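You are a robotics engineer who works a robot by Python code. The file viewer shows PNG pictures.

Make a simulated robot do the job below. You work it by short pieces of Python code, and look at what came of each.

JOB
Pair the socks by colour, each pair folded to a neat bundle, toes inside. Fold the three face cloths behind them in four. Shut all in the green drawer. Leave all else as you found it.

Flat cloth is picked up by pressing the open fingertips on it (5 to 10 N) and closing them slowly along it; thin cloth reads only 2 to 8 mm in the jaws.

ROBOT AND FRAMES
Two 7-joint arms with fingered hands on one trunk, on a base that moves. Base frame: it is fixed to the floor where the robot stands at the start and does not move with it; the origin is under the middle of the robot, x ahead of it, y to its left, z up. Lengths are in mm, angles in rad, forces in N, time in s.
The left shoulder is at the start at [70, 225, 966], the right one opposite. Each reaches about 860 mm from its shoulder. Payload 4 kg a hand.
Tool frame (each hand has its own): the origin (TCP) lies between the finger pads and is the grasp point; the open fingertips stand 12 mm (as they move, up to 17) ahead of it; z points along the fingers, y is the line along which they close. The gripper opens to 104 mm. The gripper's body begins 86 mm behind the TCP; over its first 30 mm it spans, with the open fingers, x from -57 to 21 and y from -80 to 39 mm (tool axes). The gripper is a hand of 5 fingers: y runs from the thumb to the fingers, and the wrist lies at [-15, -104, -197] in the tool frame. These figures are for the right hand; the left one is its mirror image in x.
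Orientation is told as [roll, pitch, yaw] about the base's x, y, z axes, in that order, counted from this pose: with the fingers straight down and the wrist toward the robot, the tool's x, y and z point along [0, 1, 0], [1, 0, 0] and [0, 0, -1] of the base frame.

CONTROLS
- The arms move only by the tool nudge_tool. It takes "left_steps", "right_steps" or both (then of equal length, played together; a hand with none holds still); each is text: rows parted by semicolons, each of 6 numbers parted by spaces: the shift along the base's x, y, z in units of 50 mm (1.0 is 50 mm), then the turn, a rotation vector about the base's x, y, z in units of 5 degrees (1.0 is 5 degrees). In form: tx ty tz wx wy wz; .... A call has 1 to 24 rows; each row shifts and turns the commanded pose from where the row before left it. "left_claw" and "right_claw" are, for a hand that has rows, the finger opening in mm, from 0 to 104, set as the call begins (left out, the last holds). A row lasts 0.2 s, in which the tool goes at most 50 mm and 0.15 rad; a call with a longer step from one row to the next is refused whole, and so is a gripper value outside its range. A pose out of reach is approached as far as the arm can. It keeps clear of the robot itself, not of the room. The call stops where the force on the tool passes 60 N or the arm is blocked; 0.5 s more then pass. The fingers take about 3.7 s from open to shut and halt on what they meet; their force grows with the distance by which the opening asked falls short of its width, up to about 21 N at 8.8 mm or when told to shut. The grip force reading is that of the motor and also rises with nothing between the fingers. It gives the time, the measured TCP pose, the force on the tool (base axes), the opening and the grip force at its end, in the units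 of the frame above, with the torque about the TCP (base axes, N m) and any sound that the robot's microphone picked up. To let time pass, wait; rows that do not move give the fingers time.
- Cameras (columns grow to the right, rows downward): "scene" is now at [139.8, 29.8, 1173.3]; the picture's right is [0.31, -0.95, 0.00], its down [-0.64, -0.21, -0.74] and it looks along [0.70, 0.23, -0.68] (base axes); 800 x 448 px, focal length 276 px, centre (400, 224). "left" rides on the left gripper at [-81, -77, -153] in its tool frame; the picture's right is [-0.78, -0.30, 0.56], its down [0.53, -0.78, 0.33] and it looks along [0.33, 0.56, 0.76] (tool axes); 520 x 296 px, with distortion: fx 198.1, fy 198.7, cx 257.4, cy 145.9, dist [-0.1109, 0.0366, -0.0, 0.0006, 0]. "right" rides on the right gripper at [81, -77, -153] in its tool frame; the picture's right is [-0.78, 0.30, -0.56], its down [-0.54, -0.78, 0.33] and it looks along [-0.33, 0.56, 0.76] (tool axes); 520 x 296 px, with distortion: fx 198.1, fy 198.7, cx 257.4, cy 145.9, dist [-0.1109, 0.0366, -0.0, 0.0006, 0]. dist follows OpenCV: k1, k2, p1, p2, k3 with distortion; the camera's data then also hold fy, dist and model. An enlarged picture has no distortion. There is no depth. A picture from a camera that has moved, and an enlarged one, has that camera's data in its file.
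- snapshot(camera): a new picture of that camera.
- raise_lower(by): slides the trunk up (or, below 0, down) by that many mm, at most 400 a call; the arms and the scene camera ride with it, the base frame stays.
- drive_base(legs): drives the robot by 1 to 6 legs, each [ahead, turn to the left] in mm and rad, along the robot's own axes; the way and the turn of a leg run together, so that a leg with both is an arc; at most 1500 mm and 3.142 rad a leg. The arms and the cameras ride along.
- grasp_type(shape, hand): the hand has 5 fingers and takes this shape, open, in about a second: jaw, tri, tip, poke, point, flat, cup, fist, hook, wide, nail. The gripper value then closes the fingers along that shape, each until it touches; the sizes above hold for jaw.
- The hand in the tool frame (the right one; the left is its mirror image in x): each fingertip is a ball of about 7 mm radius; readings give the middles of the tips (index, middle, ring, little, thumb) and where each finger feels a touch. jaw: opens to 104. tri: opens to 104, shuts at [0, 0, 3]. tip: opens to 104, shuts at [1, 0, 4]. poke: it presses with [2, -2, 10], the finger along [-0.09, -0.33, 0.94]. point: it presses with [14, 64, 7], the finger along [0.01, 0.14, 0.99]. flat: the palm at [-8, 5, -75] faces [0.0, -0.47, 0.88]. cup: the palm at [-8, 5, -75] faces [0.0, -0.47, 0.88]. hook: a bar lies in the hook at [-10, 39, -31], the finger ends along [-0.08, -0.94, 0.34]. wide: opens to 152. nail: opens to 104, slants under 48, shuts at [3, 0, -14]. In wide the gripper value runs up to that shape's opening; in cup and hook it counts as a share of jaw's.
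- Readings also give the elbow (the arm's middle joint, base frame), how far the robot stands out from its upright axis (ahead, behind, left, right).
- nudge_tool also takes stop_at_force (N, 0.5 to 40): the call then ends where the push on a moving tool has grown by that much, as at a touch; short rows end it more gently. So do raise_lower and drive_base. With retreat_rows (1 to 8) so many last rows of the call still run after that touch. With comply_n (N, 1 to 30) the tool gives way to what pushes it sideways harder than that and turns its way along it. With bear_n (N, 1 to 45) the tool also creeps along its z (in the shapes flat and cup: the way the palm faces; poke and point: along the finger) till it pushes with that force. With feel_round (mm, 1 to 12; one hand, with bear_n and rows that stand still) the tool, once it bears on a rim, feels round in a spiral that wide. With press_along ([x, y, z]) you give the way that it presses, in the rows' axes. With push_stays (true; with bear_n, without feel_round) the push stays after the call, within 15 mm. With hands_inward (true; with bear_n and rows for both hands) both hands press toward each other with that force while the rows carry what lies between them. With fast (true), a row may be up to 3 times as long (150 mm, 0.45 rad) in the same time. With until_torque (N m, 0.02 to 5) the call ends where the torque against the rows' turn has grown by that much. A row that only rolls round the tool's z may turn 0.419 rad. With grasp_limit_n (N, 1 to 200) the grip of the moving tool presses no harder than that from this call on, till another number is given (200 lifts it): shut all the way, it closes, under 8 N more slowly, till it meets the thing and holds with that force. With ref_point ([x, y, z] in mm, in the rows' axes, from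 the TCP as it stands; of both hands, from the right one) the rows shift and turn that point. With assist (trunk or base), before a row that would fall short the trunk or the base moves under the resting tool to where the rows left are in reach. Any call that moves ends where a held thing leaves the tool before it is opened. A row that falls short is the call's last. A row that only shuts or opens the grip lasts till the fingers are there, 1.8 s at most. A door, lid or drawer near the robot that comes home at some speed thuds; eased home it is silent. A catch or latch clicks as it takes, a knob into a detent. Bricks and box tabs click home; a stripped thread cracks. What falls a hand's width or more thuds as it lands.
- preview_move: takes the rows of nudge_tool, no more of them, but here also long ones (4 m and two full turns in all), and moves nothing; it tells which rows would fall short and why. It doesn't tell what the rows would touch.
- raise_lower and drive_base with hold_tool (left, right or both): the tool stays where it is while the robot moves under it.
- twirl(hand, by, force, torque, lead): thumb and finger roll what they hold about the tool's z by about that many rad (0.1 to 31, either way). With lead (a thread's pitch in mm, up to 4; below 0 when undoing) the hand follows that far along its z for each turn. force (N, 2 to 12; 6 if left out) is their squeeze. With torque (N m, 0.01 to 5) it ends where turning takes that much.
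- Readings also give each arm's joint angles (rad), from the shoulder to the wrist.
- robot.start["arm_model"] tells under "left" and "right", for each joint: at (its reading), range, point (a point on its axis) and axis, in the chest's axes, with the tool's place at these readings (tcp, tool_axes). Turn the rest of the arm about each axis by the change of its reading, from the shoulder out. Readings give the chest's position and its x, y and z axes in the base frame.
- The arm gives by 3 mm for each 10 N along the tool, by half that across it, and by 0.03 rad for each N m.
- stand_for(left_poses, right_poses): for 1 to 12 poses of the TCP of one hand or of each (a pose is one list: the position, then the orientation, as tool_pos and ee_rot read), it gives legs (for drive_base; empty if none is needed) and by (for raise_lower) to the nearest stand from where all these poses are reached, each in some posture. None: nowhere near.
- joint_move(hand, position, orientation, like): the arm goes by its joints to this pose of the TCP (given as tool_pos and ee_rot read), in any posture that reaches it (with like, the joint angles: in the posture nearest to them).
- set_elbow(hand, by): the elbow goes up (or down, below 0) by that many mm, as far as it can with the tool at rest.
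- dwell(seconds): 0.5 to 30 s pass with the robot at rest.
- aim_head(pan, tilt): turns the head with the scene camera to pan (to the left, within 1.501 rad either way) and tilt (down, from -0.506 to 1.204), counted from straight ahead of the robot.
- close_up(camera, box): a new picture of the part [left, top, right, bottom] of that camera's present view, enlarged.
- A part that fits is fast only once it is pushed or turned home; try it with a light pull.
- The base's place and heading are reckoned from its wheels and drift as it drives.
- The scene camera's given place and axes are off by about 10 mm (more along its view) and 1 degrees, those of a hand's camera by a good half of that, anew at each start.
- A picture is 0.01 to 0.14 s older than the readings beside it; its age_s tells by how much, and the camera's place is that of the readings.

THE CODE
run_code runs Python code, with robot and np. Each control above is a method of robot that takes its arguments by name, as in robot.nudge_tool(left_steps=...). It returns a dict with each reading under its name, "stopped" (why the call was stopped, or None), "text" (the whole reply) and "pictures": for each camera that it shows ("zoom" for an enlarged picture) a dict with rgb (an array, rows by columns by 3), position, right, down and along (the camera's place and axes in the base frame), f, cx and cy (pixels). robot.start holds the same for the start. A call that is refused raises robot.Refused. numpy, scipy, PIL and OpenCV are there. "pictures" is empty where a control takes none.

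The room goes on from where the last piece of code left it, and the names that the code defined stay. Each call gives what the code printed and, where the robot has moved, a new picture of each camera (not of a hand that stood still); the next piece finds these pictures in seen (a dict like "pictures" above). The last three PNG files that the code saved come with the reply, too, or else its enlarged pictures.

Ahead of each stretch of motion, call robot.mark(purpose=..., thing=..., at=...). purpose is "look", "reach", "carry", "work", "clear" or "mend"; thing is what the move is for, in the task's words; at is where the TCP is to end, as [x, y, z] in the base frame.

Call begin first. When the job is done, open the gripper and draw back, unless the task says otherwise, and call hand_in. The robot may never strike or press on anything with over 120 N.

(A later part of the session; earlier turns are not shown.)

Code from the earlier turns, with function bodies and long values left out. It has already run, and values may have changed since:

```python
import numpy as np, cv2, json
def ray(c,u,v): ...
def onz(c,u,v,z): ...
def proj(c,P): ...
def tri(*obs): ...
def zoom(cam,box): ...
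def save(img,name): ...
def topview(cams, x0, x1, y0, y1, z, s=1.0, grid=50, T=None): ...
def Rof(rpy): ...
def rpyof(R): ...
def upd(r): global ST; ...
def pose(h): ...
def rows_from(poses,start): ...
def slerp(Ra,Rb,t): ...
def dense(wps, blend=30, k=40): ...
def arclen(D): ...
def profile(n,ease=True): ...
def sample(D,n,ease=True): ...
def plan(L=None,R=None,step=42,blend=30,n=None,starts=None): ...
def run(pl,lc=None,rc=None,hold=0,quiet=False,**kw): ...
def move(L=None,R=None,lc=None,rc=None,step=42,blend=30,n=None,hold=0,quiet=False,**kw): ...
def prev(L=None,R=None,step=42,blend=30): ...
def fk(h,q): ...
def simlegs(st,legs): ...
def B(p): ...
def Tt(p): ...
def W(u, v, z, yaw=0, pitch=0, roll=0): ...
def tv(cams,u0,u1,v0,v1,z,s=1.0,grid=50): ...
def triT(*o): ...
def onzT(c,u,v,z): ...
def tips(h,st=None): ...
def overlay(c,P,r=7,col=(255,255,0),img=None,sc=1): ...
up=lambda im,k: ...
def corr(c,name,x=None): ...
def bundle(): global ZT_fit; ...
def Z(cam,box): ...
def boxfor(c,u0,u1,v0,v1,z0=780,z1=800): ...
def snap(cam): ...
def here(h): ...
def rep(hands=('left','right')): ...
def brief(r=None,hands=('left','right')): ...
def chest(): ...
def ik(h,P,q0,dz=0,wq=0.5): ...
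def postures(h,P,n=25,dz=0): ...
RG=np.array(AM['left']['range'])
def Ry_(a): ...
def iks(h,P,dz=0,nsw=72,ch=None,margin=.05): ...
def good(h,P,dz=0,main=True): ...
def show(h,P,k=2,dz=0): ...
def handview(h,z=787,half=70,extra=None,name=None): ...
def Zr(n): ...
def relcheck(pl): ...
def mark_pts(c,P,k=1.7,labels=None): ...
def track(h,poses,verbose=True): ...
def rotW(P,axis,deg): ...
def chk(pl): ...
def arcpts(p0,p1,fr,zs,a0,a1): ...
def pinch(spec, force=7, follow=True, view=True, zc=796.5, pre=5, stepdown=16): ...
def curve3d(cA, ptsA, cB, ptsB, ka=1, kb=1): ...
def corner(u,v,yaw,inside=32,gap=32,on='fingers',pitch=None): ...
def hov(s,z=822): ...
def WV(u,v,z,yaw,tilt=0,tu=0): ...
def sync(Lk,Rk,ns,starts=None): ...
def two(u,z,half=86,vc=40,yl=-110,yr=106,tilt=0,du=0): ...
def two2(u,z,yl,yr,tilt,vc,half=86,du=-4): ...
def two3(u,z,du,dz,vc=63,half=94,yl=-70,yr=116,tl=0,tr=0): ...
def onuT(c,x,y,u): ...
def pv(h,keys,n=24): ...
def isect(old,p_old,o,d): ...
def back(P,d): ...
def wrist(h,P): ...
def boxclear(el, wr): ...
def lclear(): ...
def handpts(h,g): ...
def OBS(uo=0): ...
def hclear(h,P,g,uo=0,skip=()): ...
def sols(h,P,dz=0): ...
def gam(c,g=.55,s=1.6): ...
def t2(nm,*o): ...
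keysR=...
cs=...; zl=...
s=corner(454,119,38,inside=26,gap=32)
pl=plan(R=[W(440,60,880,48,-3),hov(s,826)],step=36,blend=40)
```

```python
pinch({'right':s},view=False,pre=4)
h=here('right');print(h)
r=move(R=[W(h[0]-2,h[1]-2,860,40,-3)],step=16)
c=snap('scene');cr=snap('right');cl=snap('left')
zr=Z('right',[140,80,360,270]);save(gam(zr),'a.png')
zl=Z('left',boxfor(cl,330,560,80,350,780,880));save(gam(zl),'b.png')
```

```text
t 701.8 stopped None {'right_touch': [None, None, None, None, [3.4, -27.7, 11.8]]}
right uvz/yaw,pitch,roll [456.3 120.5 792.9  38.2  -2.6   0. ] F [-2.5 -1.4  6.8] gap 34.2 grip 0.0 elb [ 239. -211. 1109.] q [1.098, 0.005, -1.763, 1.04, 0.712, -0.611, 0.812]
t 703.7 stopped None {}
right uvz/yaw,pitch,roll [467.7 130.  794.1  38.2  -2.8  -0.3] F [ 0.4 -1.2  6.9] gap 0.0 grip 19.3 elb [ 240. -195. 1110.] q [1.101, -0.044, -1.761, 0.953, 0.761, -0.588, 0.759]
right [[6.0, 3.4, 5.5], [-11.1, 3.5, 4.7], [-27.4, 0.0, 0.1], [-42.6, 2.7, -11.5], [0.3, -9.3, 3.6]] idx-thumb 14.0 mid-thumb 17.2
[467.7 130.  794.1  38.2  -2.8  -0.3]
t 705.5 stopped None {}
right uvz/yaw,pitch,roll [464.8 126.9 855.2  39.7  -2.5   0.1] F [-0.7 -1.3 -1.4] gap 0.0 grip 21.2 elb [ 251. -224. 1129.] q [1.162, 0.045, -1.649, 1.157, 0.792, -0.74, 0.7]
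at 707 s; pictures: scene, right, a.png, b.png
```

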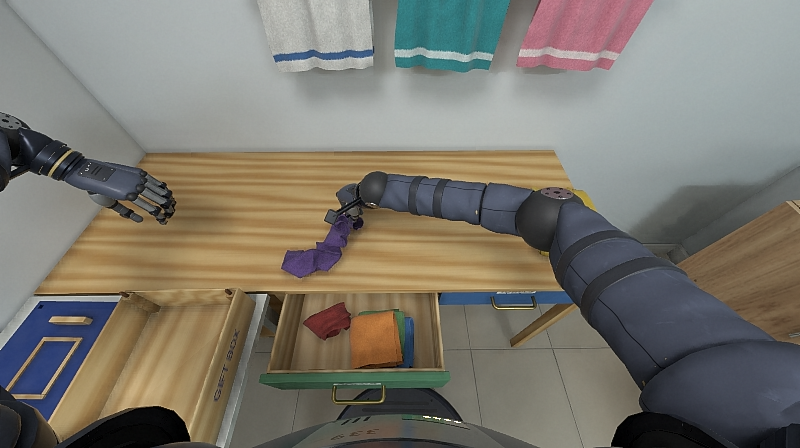

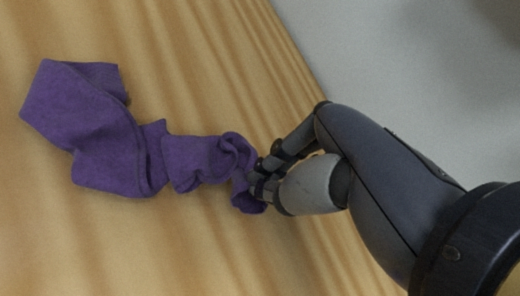

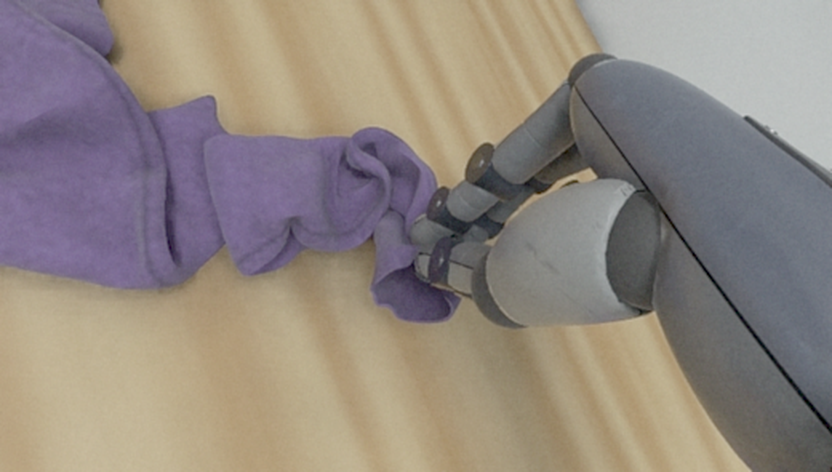

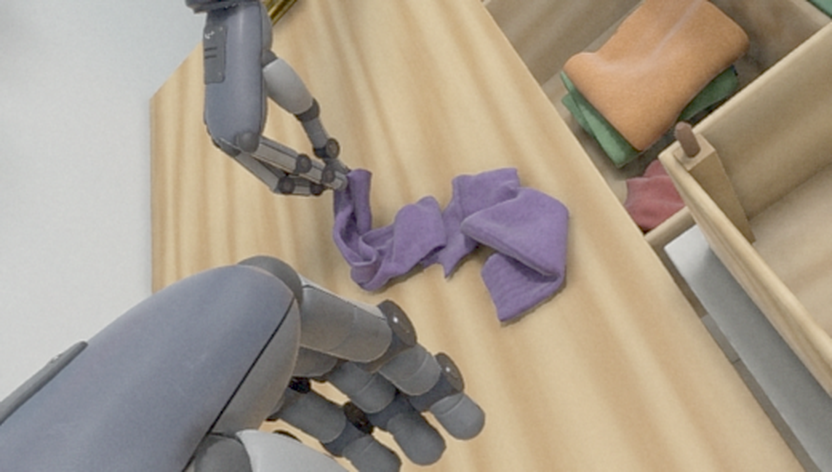

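```python
keys=[W(460,130,990,50,-6),W(430,20,1105,75,-12),W(400,-205,1115,88,-12)]
pl=plan(R=keys,step=28,blend=50)
if chk(pl):
    r=run(pl,hold=3)
    c=snap('scene');cr=snap('right');cl=snap('left')
    zr=Z('right',[110,130,340,296]);save(gam(zr),'a.png')
    zl=Z('left',boxfor(cl,300,480,-250,-150,780,1130));save(gam(zl),'b.png')
    cs=Z('scene',boxfor(c,300,480,-280,-130,780,1130));save(gam(cs,s=1),'c.png')
```

```text
right 20 max step 27.4 0.076
reach ok
t 714.5 stopped None {}
right uvz/yaw,pitch,roll [ 399.9 -205.1 1115.5   88.   -12.3   -0.2] F [-0.7 -0.5 -0.2] gap 0.0 grip 20.8 elb [ 139. -491. 1221.] q [1.328, 0.976, -1.148, 1.581, 2.15, -1.3, -1.011]
at 717 s; pictures: scene, right, a.png, b.png, c.png
```

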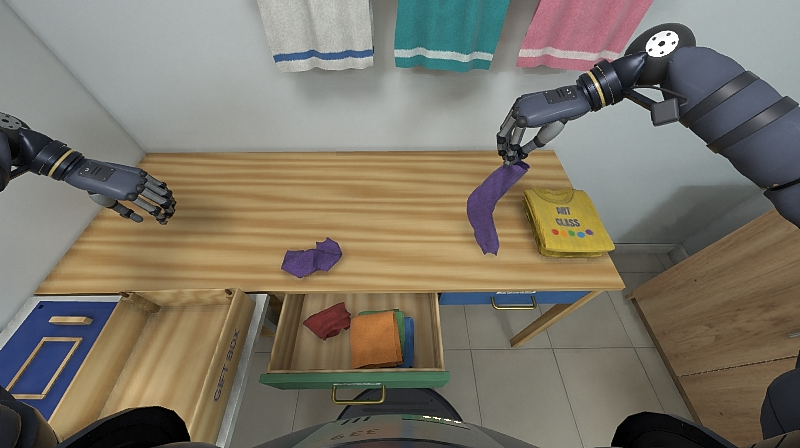

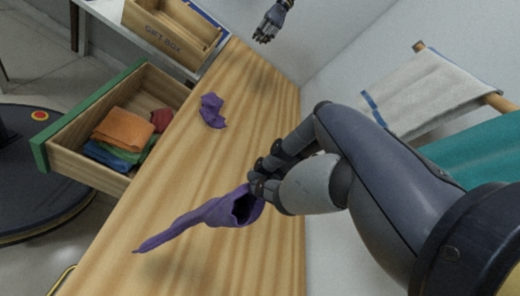

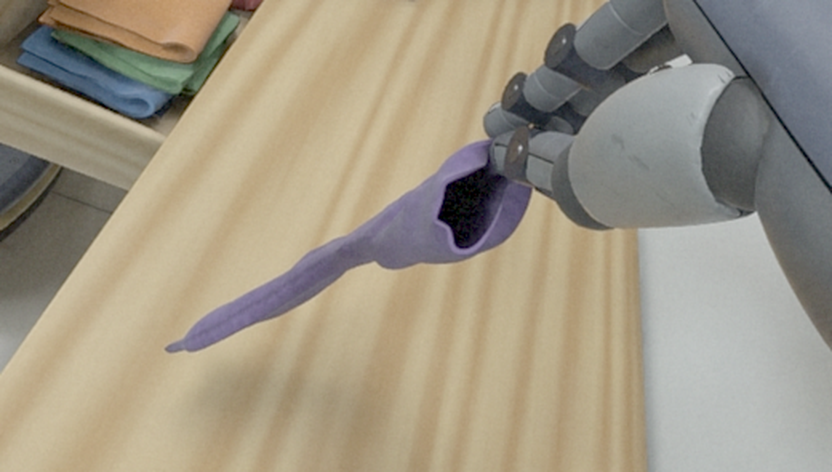

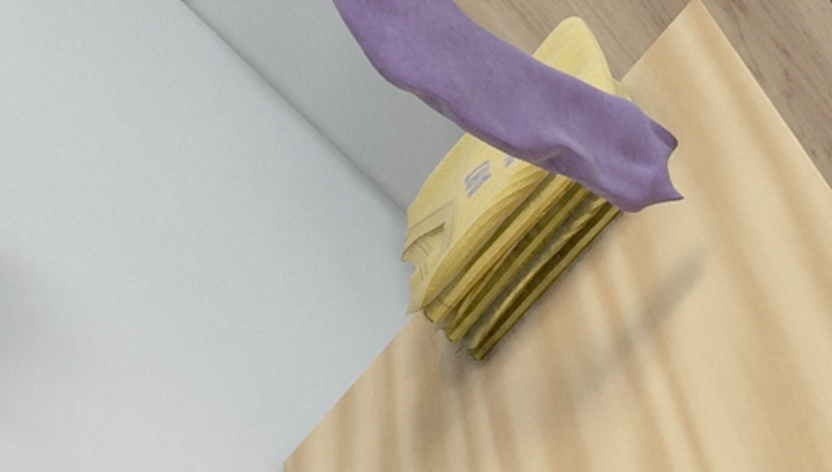

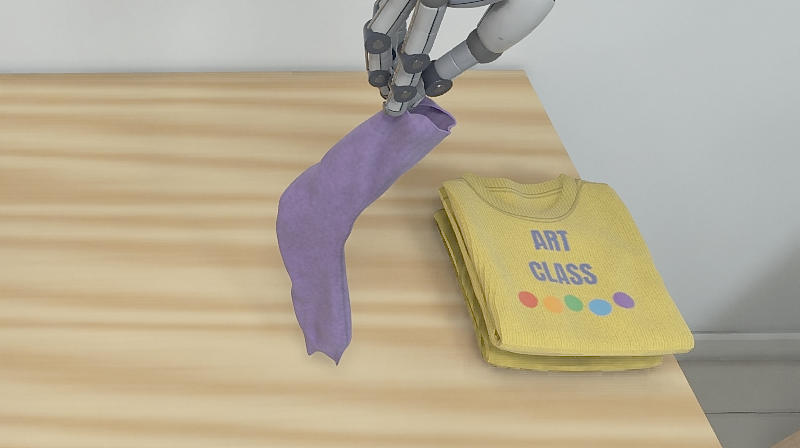

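```python
t2('toe tip near',(zr,166,349),(zl,682,197),(cs,337,366))
t2('toe tip far',(zl,632,211),(cs,308,355))
t2('heel',(zl,385,82),(cs,279,197))
t2('cuff low',(zr,455,250),(cs,455,124))
zl=Z('left',boxfor(cl,320,430,130,330,780,830));save(gam(zl),'b.png')
ca=Z('scene',boxfor(c,300,460,130,340,780,820));save(tv([ca],300,470,120,350,790,s=3.5,grid=25),'c.png')
```

```text
toe tip near [ 367.6 -241.1  806.7] [6.7, 1.8, 6.3]
toe tip far [ 382.9 -205.1  830.7] [11.9, 11.9]
heel [ 435.9 -155.7  978.2] [1.3, 1.3]
cuff low [ 392.8 -243.  1098.7] [1.4, 1.4]
at 720 s; pictures: b.png, c.png
```

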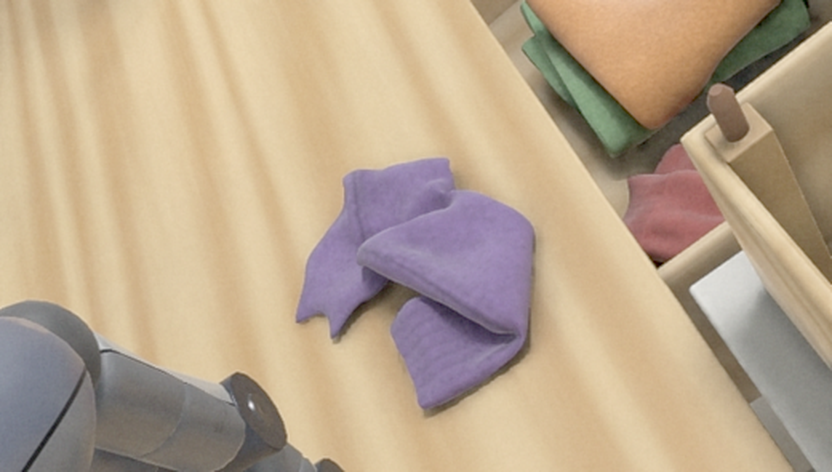

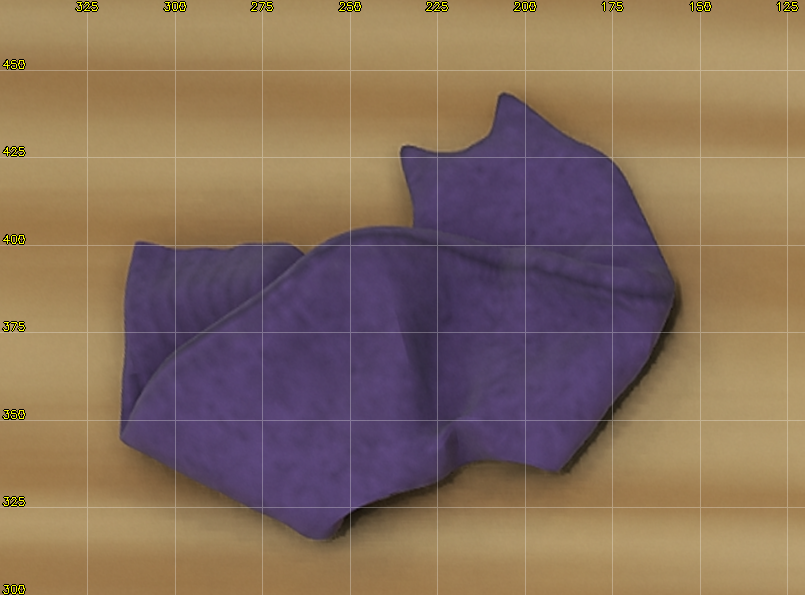

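```python
robot.mark(purpose='mend',thing='purple sock',at=list(B([410,85,803])))
pl=plan(R=[W(410,-215,1108,38,-8)],step=14)
if chk(pl): r=run(pl,hold=4)
c=snap('scene');cr=snap('right');cl=snap('left')
zr=Z('right',[110,130,340,296]);save(gam(zr),'a.png')
zl=Z('left',boxfor(cl,300,480,-250,-150,780,1130));save(gam(zl),'b.png')
cs=Z('scene',boxfor(c,300,480,-280,-130,780,1130));save(gam(cs,s=1),'c.png')
```

```text
right 22 max step 0.8 0.042
reach ok
t 725.5 stopped None {}
right uvz/yaw,pitch,roll [ 408.8 -214.4 1107.1   38.    -7.9    0.2] F [-0.7 -1.5  0.3] gap 0.0 grip 21.2 elb [  94. -521. 1244.] q [1.407, 1.152, -1.293, 2.007, 1.421, -0.942, 0.208]
at 726 s; pictures: scene, right, a.png, b.png, c.png
```

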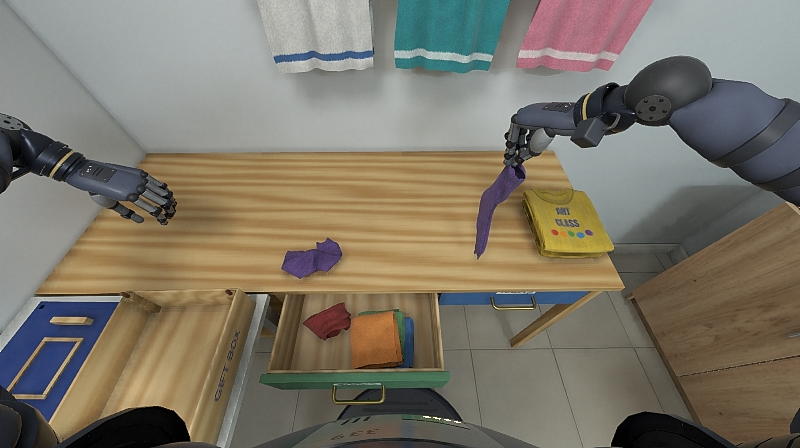

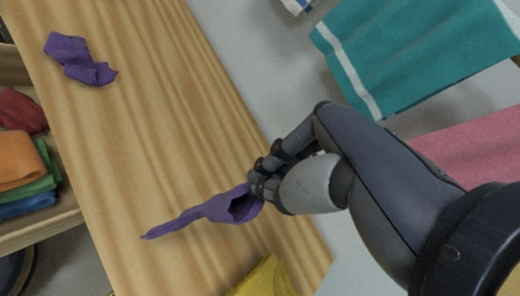

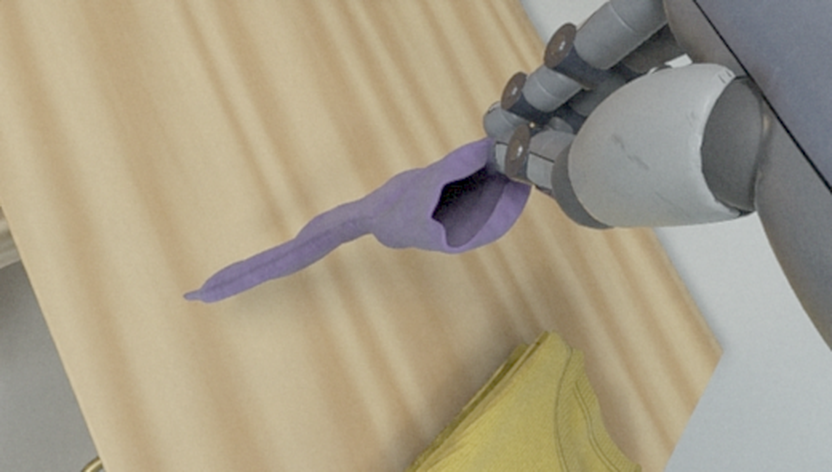

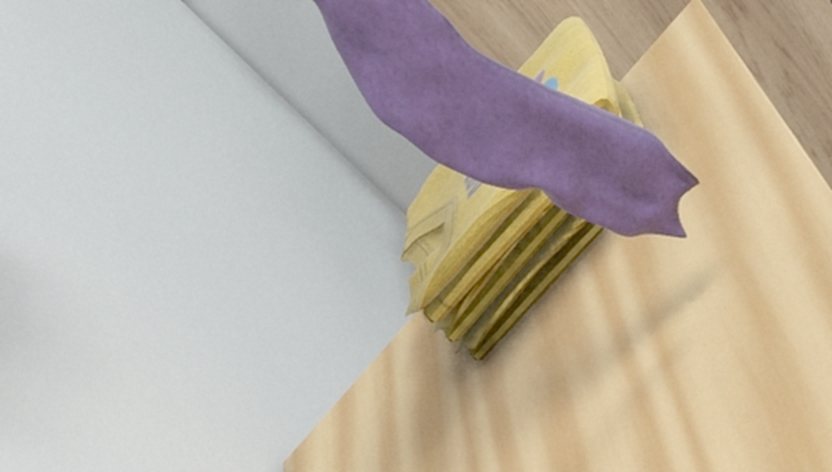

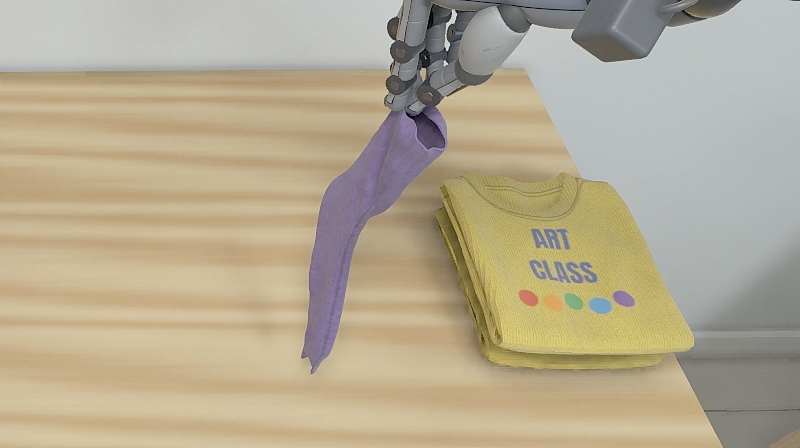

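```python
t2('toe a',(zr,184,296),(zl,697,182),(cs,312,374));t2('toe b',(zl,685,236),(cs,303,358));t2('heel',(zl,385,122),(cs,325,190))
def WT(u,v,z,yaw,pitch,tu): return rotW(W(u,v,z,yaw,pitch),[1,0,0],tu)
keys=[W(410,-208,1084,38,-8),W(410,-180,1060,38,-7),WT(410,-60,945,38,-3,-6),WT(410,50,842,38,0,-18),WT(410,78,815,38,0,-24)]
pl=plan(R=keys,step=20,blend=15)
if chk(pl): r=run(pl)
c=snap('scene');cr=snap('right');cl=snap('left')
zr=Z('right',[140,100,400,296]);save(gam(zr),'a.png')
zl=Z('left',boxfor(cl,320,500,-240,130,780,830));save(gam(zl),'b.png')
cs=Z('scene',boxfor(c,310,520,-260,150,780,830));save(tv([cs],300,540,-270,170,787,s=2,grid=50),'c.png')
```

```text
toe a [ 351.3 -203.   823.1] [1.4, 1.1, 0.8]
toe b [ 378.2 -203.7  806.1] [0.0, 0.0]
heel [ 460.7 -202.9  957.4] [1.1, 1.1]
right 23 max step 19.1 0.046
reach ok
t 731.0 stopped None {}
right uvz/yaw,pitch,roll [409.3  78.1 814.9  35.8  14.6 -19.2] F [-1.5 -2.2 -0.1] gap 0.0 grip 20.9 elb [ 239. -195. 1110.] q [1.094, -0.044, -1.681, 1.19, 0.649, -1.211, 0.677]
at 733 s; pictures: scene, right, a.png, b.png, c.png
```

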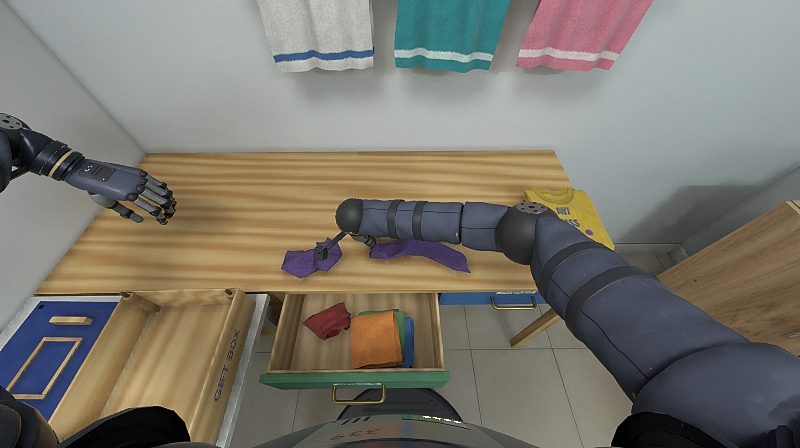

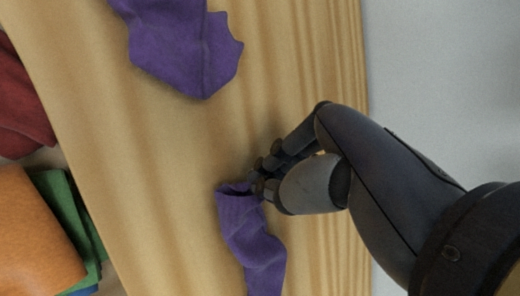

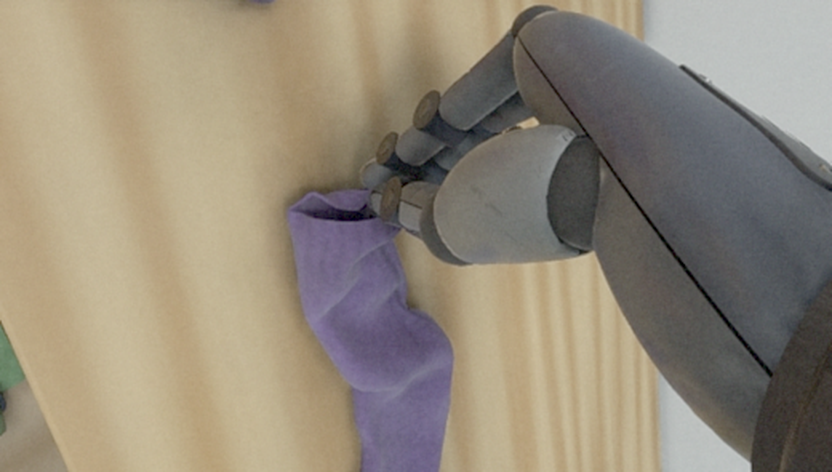

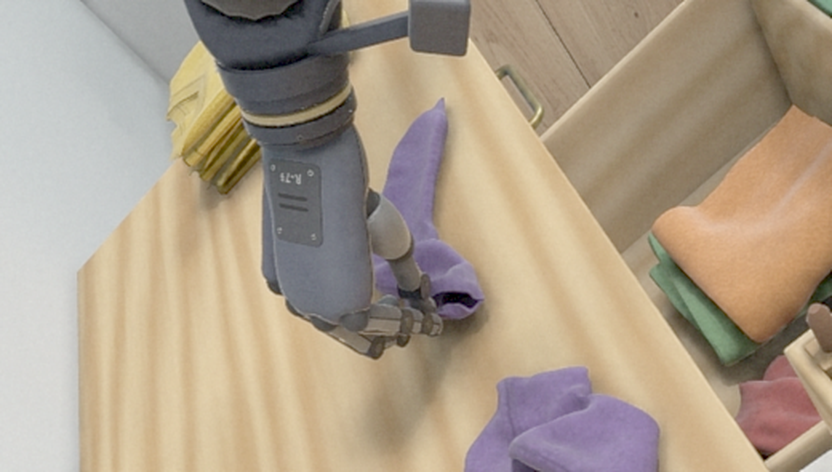

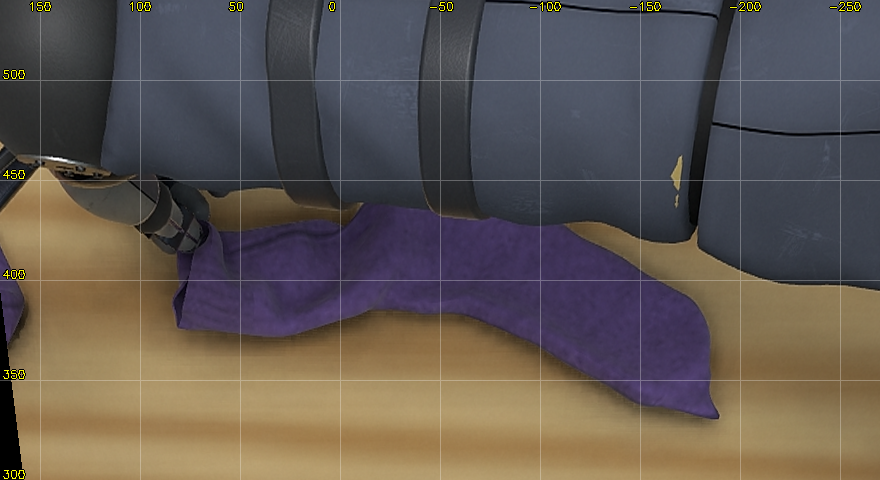

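```python
r=move(R=[WT(398,100,808,42,0,-26),WT(394,110,800,44,0,-28)],step=9)
P=pose('right')
r=move(R=[WT(396,117,804,44,0,-28)],rc=22,n=6)
r=move(R=[WT(398,138,830,44,0,-28),WT(400,142,865,46,0,-22)],step=14)
c=snap('scene');cr=snap('right');cl=snap('left')
zr=Z('right',[140,100,400,296]);save(gam(zr),'a.png')
zl=Z('left',boxfor(cl,320,500,-240,130,780,830));save(gam(zl),'b.png')
cs=Z('scene',boxfor(c,310,520,-260,340,780,830));save(tv([cs],300,500,-230,330,787,s=1.7,grid=50),'c.png')
```

```text
t 737.4 stopped None {}
right uvz/yaw,pitch,roll [394.2 110.3 800.3  40.2  19.1 -21.2] F [-1.3 -0.9  0.1] gap 0.0 grip 21.0 elb [ 223. -149. 1097.] q [1.035, -0.182, -1.649, 1.023, 0.637, -1.232, 0.525]
t 738.9 stopped None {}
right uvz/yaw,pitch,roll [396.1 116.1 803.8  40.2  18.8 -20.9] F [-1.6 -1.6 -0.7] gap 22.2 grip 0.1 elb [ 223. -145. 1099.] q [1.037, -0.195, -1.641, 1.005, 0.641, -1.229, 0.52]
t 740.8 stopped None {}
right uvz/yaw,pitch,roll [400.6 142.5 865.2  44.2  15.8 -15.9] F [-1.1 -1.5 -1.2] gap 22.2 grip 0.0 elb [ 237. -153. 1119.] q [1.107, -0.169, -1.536, 1.122, 0.705, -1.267, 0.476]
at 741 s; pictures: scene, right, a.png, b.png, c.png
```

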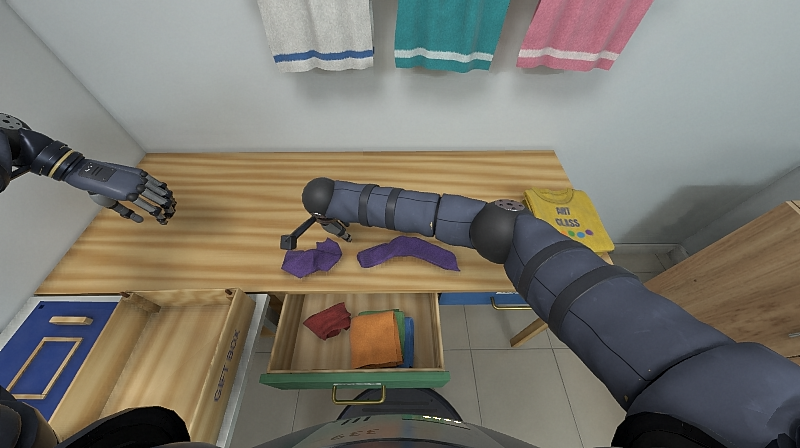

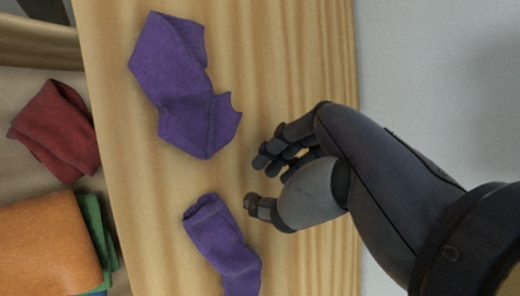

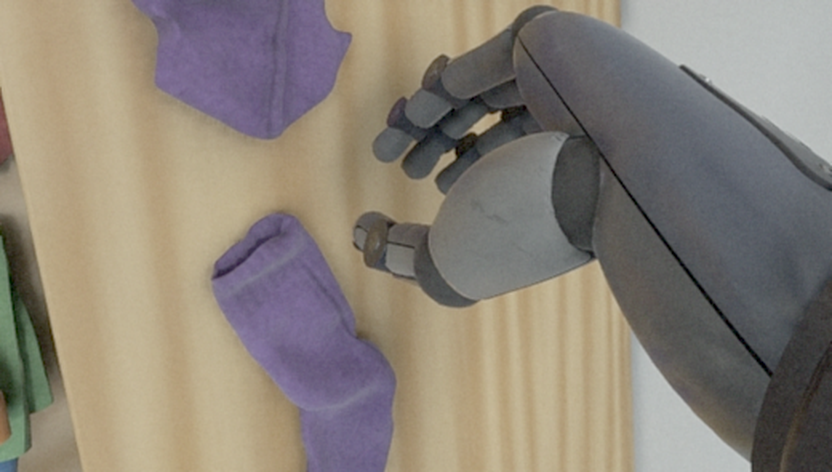

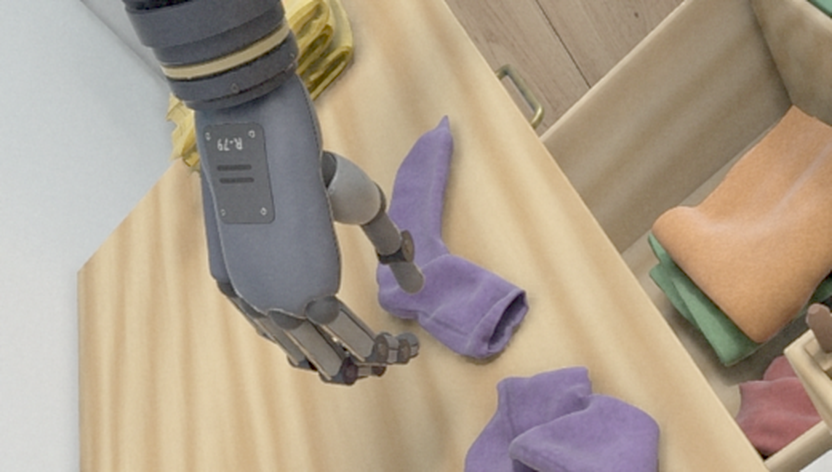

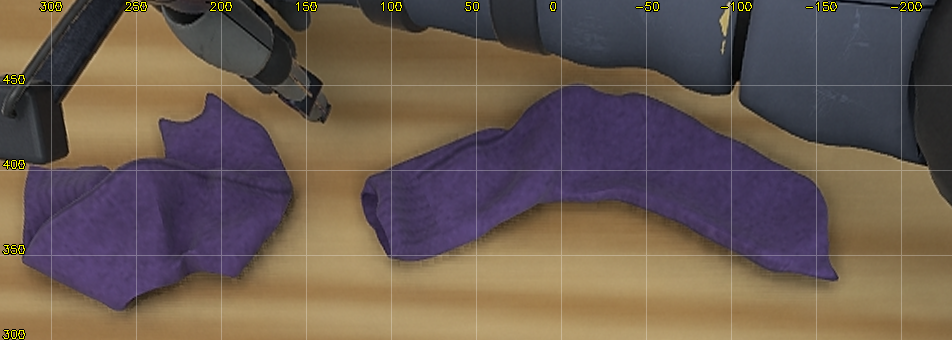

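```python
robot.mark(purpose='mend',thing='second purple sock',at=list(B([432,217,795])))
s=corner(431,216,30,inside=19,gap=30,on='thumb',pitch=2);print(s)
pl=plan(R=[W(425,200,858,34,4),hov(s,832)],step=20,blend=25)
if chk(pl):
    r=run(pl,rc=30)
    im,zz=handview('right',half=55);save(gam(dict(rgb=np.array(im)),s=1),'a.png')
    zl=Z('left',boxfor(cl,370,470,160,260,780,850));save(gam(zl),'b.png');print(Tt(tips('right')).round())
```

```text
{'u': 434.0310889132455, 'v': 217.75, 'yaw': 30, 'pitch': 2, 'gap': 30, 'on': 'thumb'}
right 10 max step 14.9 0.057
reach ok
t 743.4 stopped None {}
right uvz/yaw,pitch,roll [433.7 218.1 831.7  30.    2.1   0.2] F [-0.6 -1.4 -0.7] gap 29.1 grip 0.0 elb [ 213. -111. 1104.] q [1.028, -0.304, -1.518, 0.805, 0.613, -0.899, 0.803]
[[449. 235. 827.]
 [458. 220. 827.]
 [467. 204. 830.]
 [476. 193. 843.]
 [415. 207. 830.]]
at 743 s; pictures: scene, right, a.png, b.png
```

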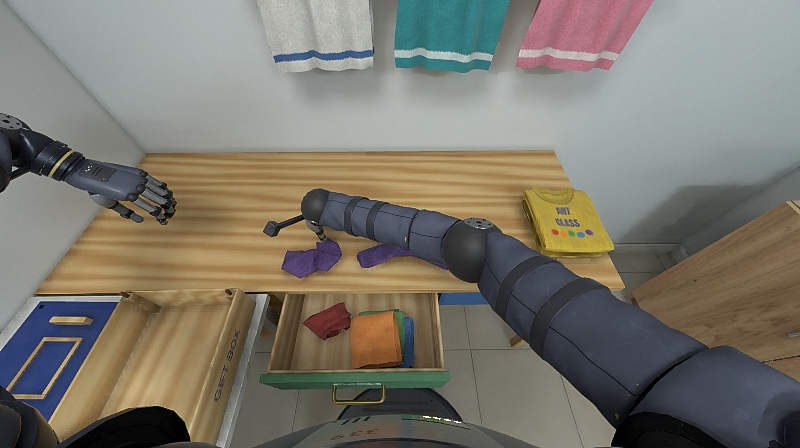

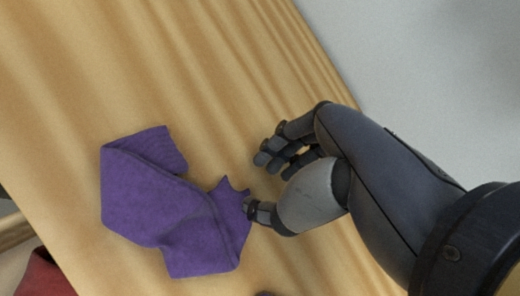

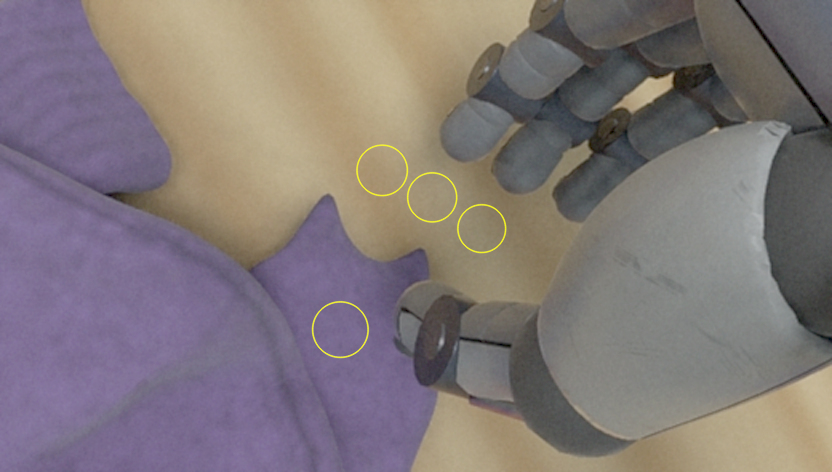

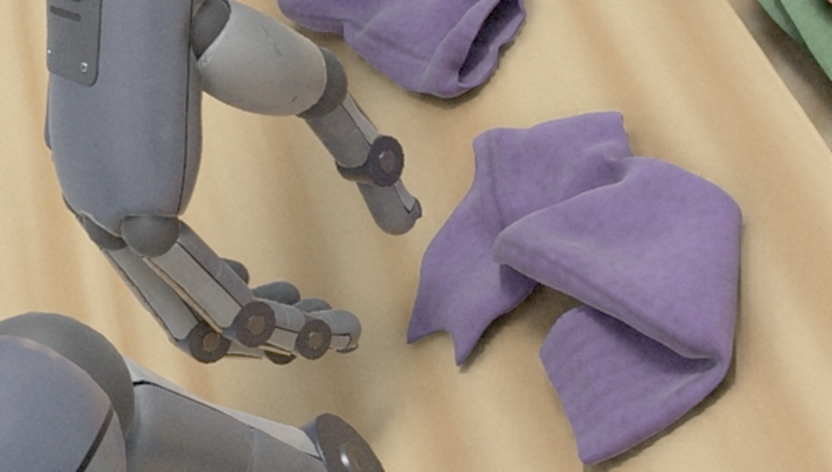

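```python
pinch({'right':s},view=False,pre=4)
h=here('right');print(h)
r=move(R=[W(h[0]-4,h[1]+2,860,32,-3)],step=16)
c=snap('scene');cr=snap('right');cl=snap('left')
zr=Z('right',[140,80,360,270]);save(gam(zr),'a.png')
zl=Z('left',boxfor(cl,330,480,140,330,780,880));save(gam(zl),'b.png')
```

```text
t 745.2 stopped None {}
right uvz/yaw,pitch,roll [433.8 217.7 812.9  30.    2.1   0.1] F [ 0.1 -2.9 -0.2] gap 29.1 grip 0.1 elb [ 213. -103. 1108.] q [1.047, -0.326, -1.628, 0.735, 0.686, -0.82, 0.836]
t 747.1 stopped None {}
right uvz/yaw,pitch,roll [422.1 210.8 807.1  30.    2.1   0.2] F [ 0.2 -0.6  0.6] gap 0.0 grip 3.2 elb [ 215. -118. 1101.] q [1.031, -0.281, -1.639, 0.829, 0.639, -0.848, 0.894]
right [[6.6, 4.0, 5.0], [-10.8, 2.3, 4.1], [-28.4, 3.1, 0.8], [-42.6, 5.8, -12.2], [-1.5, -6.4, 2.8]] idx-thumb 13.4 mid-thumb 12.8
[422.1 210.8 807.1  30.    2.1   0.2]
t 748.6 stopped None {}
right uvz/yaw,pitch,roll [418.3 212.6 860.7  31.6  -3.1  -0. ] F [-0.2 -0.2 -1. ] gap 0.0 grip 2.9 elb [ 232. -150. 1112.] q [1.087, -0.18, -1.611, 1.098, 0.541, -0.942, 0.995]
at 749 s; pictures: scene, right, a.png, b.png
```

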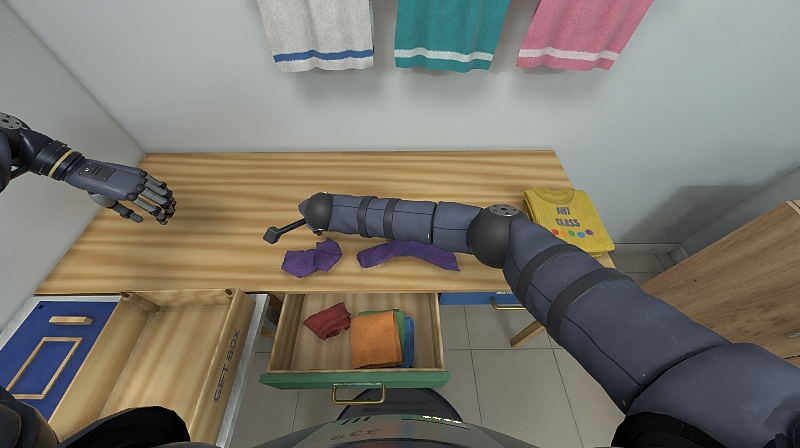

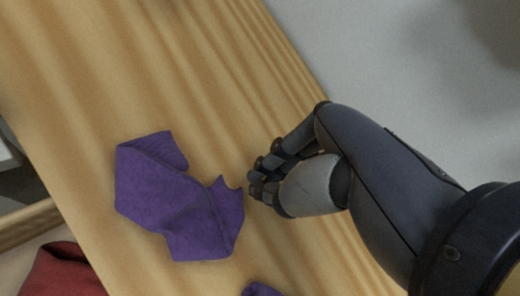

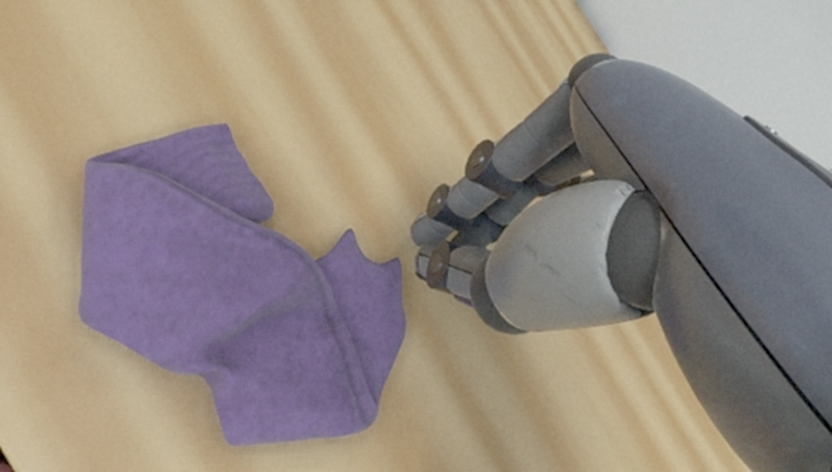

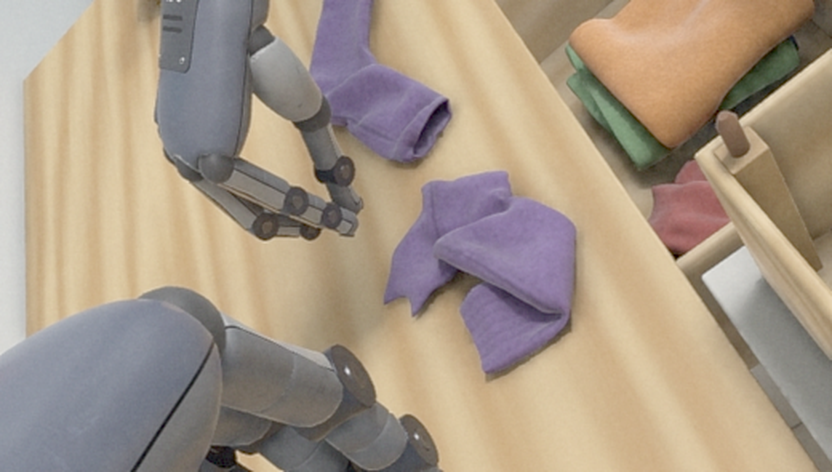

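```python
for y,p in[(30,2),(30,-4),(45,2),(15,2)]:
    print(y,p,pv('right',[W(434,218,830,y,p),W(434,218,790,y,p)],n=12))
r_=robot.preview_move(right_steps=rows_from(plan(R=[W(434,218,830,30,2),W(434,218,790,30,2)],n=10)['right'],pose('right')));print(r_['text'])
print(RG)
```

```text
30 2 [434. 218. 812.] right hand would fall short: row 8, 9, 10, 11 (row 8: the arm would meet the robot's body; short by 7.0 mm and 0.0 rad; the last pose is in reach with the trunk moved by -100.0 mm; with assist the robot looks for a place from whic
30 -4 ok
45 2 [434. 218. 794.] right hand would fall short: row 11, 12 (row 11: the arm would meet the robot's body; short by 8.0 mm and 0.0 rad; the last pose is in reach with the trunk moved by -100.0 mm; with assist the robot looks for a place from which the
15 2 [434. 218. 831.] right hand would fall short: row 8, 9, 10, 11, 12 (row 8: the arm would meet the robot's body; short by 5.0 mm and 0.035 rad; the last pose is in reach with the trunk moved by -100.0 mm; with assist the robot looks for a place fro
right hand would fall short: row 7, 8, 9, 10 (row 7: the arm would meet the robot's body; short by 9.0 mm and 0.0 rad; the last pose is in reach with the trunk moved by -100.0 mm; with assist the robot looks for a place from which the rows are in reach)
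right fingertips at the last pose, as now bent (base frame): [[734.0, 483.0, 786.0], [743.0, 469.0, 787.0], [754.0, 456.0, 789.0], [766.0, 447.0, 802.0], [730.0, 472.0, 787.0]]
[[-1.15192  2.96706]
 [-0.40143  2.56563]
 [-2.56563  2.56563]
 [ 0.03491  2.51327]
 [-2.86234  2.86234]
 [-2.00713  2.00713]
 [-3.00197  3.00197]]
at 749 s; pictures: scene
```

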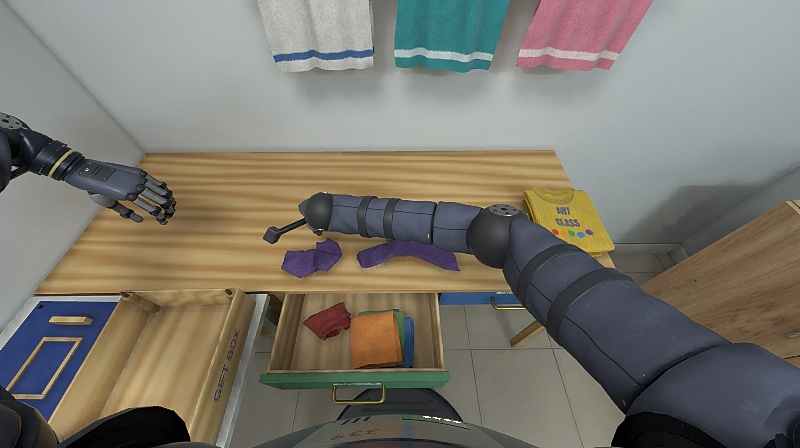

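```python
r=move(R=[W(434,218,876,30,2)],rc=30,n=6)
r=robot.raise_lower(by=-60);upd(r);brief(r)
print(pv('right',[W(434,218,788,30,2)],n=6))
if pv('right',[W(434,218,788,30,2)],n=6)=='ok':
    pinch({'right':s},view=False,pre=4)
    h=here('right');print(h)
    r=move(R=[W(h[0]-4,h[1]+2,860,32,-3)],step=16)
c=snap('scene');cr=snap('right');cl=snap('left')
zr=Z('right',[140,80,360,270]);save(gam(zr),'a.png')
zl=Z('left',boxfor(cl,330,480,140,330,780,880));save(gam(zl),'b.png')
```

```text
t 750.1 stopped None {}
right uvz/yaw,pitch,roll [433.9 218.5 875.4  30.3   1.8   0.1] F [-0.6 -1.5 -0.8] gap 31.7 grip 0.0 elb [ 233. -124. 1129.] q [1.133, -0.26, -1.557, 0.939, 0.698, -0.976, 0.855]
t 751.4 stopped None {}
left uvz/yaw,pitch,roll [364.8 530.2 926.3 -89.9  -0.1  -0. ] F [-0.7 -2.1  0.3] gap 40.3 grip 0.1 elb [  92.  517. 1136.] q [1.03, 1.147, -0.918, 0.876, 1.93, -1.745, -1.845]
right uvz/yaw,pitch,roll [434.4 217.8 816.1  30.3   1.7   0.1] F [-0.9 -1.1  0.7] gap 31.7 grip 0.1 elb [ 234. -126. 1072.] q [1.143, -0.258, -1.576, 0.939, 0.712, -0.965, 0.867]
ok
t 753.6 stopped None {'right_touch': [[9.7, 22.4, 12.6], None, None, None, None]}
right uvz/yaw,pitch,roll [434.3 217.9 792.5  29.8   1.6  -0.2] F [ 1.  -2.9  8.7] gap 30.2 grip 0.0 elb [ 226. -117. 1062.] q [1.101, -0.284, -1.592, 0.869, 0.677, -0.922, 0.867]
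t 755.5 stopped None {'right_touch': [None, [-7.4, 1.5, 13.3], None, None, None]}
right uvz/yaw,pitch,roll [422.3 213.  793.   29.9   1.8  -0.2] F [0.9 0.1 7.9] gap 0.0 grip 21.0 elb [ 229. -129. 1058.] q [1.096, -0.244, -1.595, 0.96, 0.653, -0.96, 0.909]
right [[7.0, 5.6, 5.3], [-10.8, 4.2, 5.5], [-27.2, 0.2, -0.2], [-41.1, 2.4, -13.1], [0.4, -7.1, 4.6]] idx-thumb 14.3 mid-thumb 15.9
[422.3 213.  793.   29.9   1.8  -0.2]
t 757.2 stopped None {}
right uvz/yaw,pitch,roll [418.4 212.8 855.8  32.   -2.4  -0. ] F [-0.2 -1.7  0.2] gap 0.0 grip 21.1 elb [ 245. -158. 1076.] q [1.164, -0.157, -1.543, 1.197, 0.618, -1.054, 0.953]
at 757 s; pictures: scene, right, left, a.png, b.png
```

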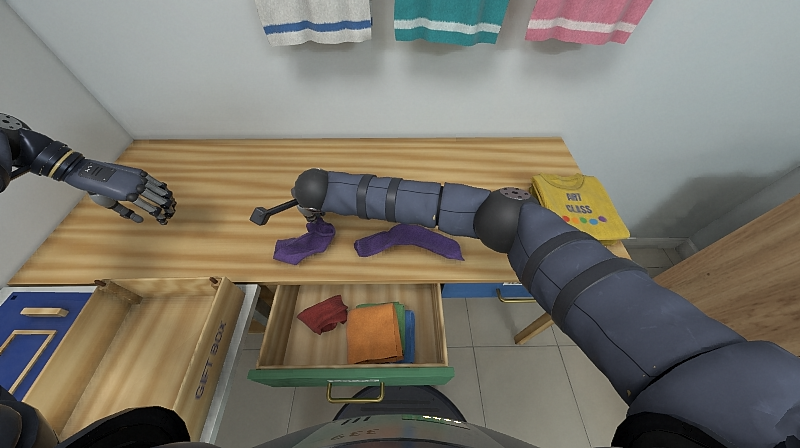

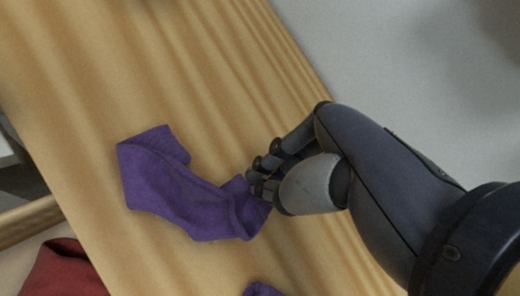

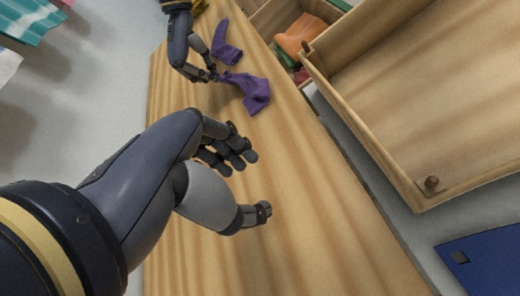

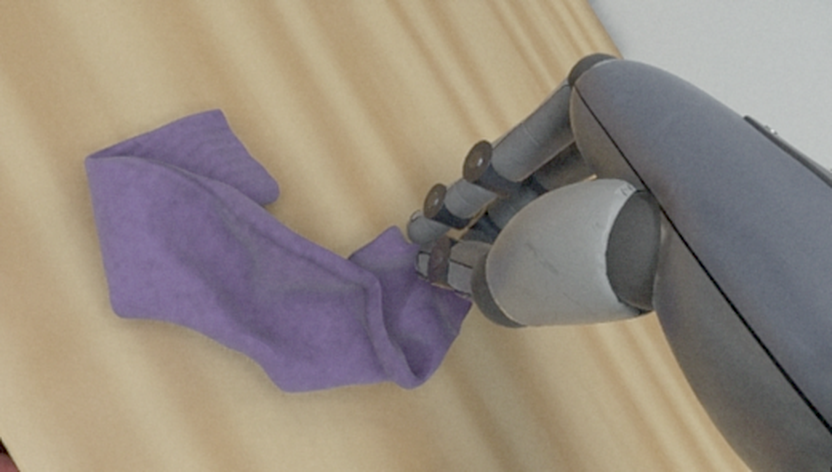

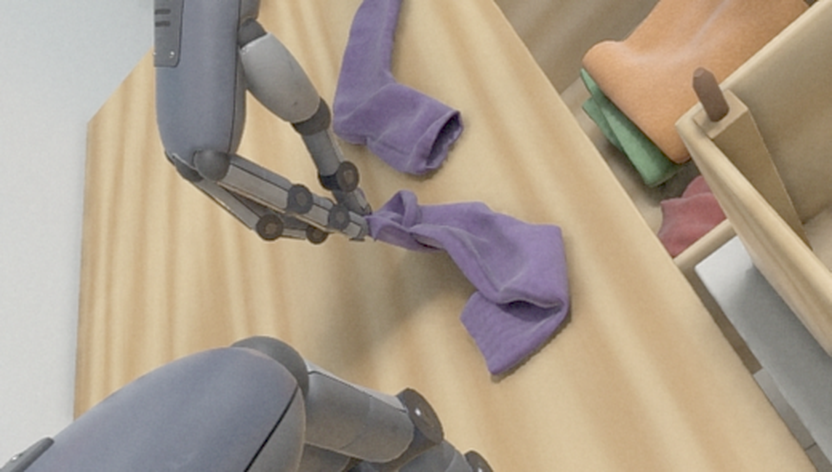

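```python
keys=[W(405,225,990,55,-8),W(395,205,1105,82,-12),W(385,125,1118,88,-12)]
pl=plan(R=keys,step=28,blend=50)
if chk(pl):
    r=run(pl,hold=4)
    c=snap('scene');cr=snap('right');cl=snap('left')
    zr=Z('right',[110,130,340,296]);save(gam(zr),'a.png')
    zl=Z('left',boxfor(cl,300,480,60,170,780,1130));save(gam(zl),'b.png')
    cs=Z('scene',boxfor(c,300,480,50,200,780,1130));save(gam(cs,s=1),'c.png')
```

```text
right 15 max step 26.2 0.08
reach ok
t 761.2 stopped None {}
right uvz/yaw,pitch,roll [ 384.4  125.8 1118.2   87.8  -12.     0.1] F [-1.4 -0.9 -0.9] gap 0.0 grip 21.1 elb [ 272. -285. 1188.] q [1.501, 0.225, -1.206, 1.48, 1.74, -1.1, -0.342]
at 763 s; pictures: scene, right, a.png, b.png, c.png
```

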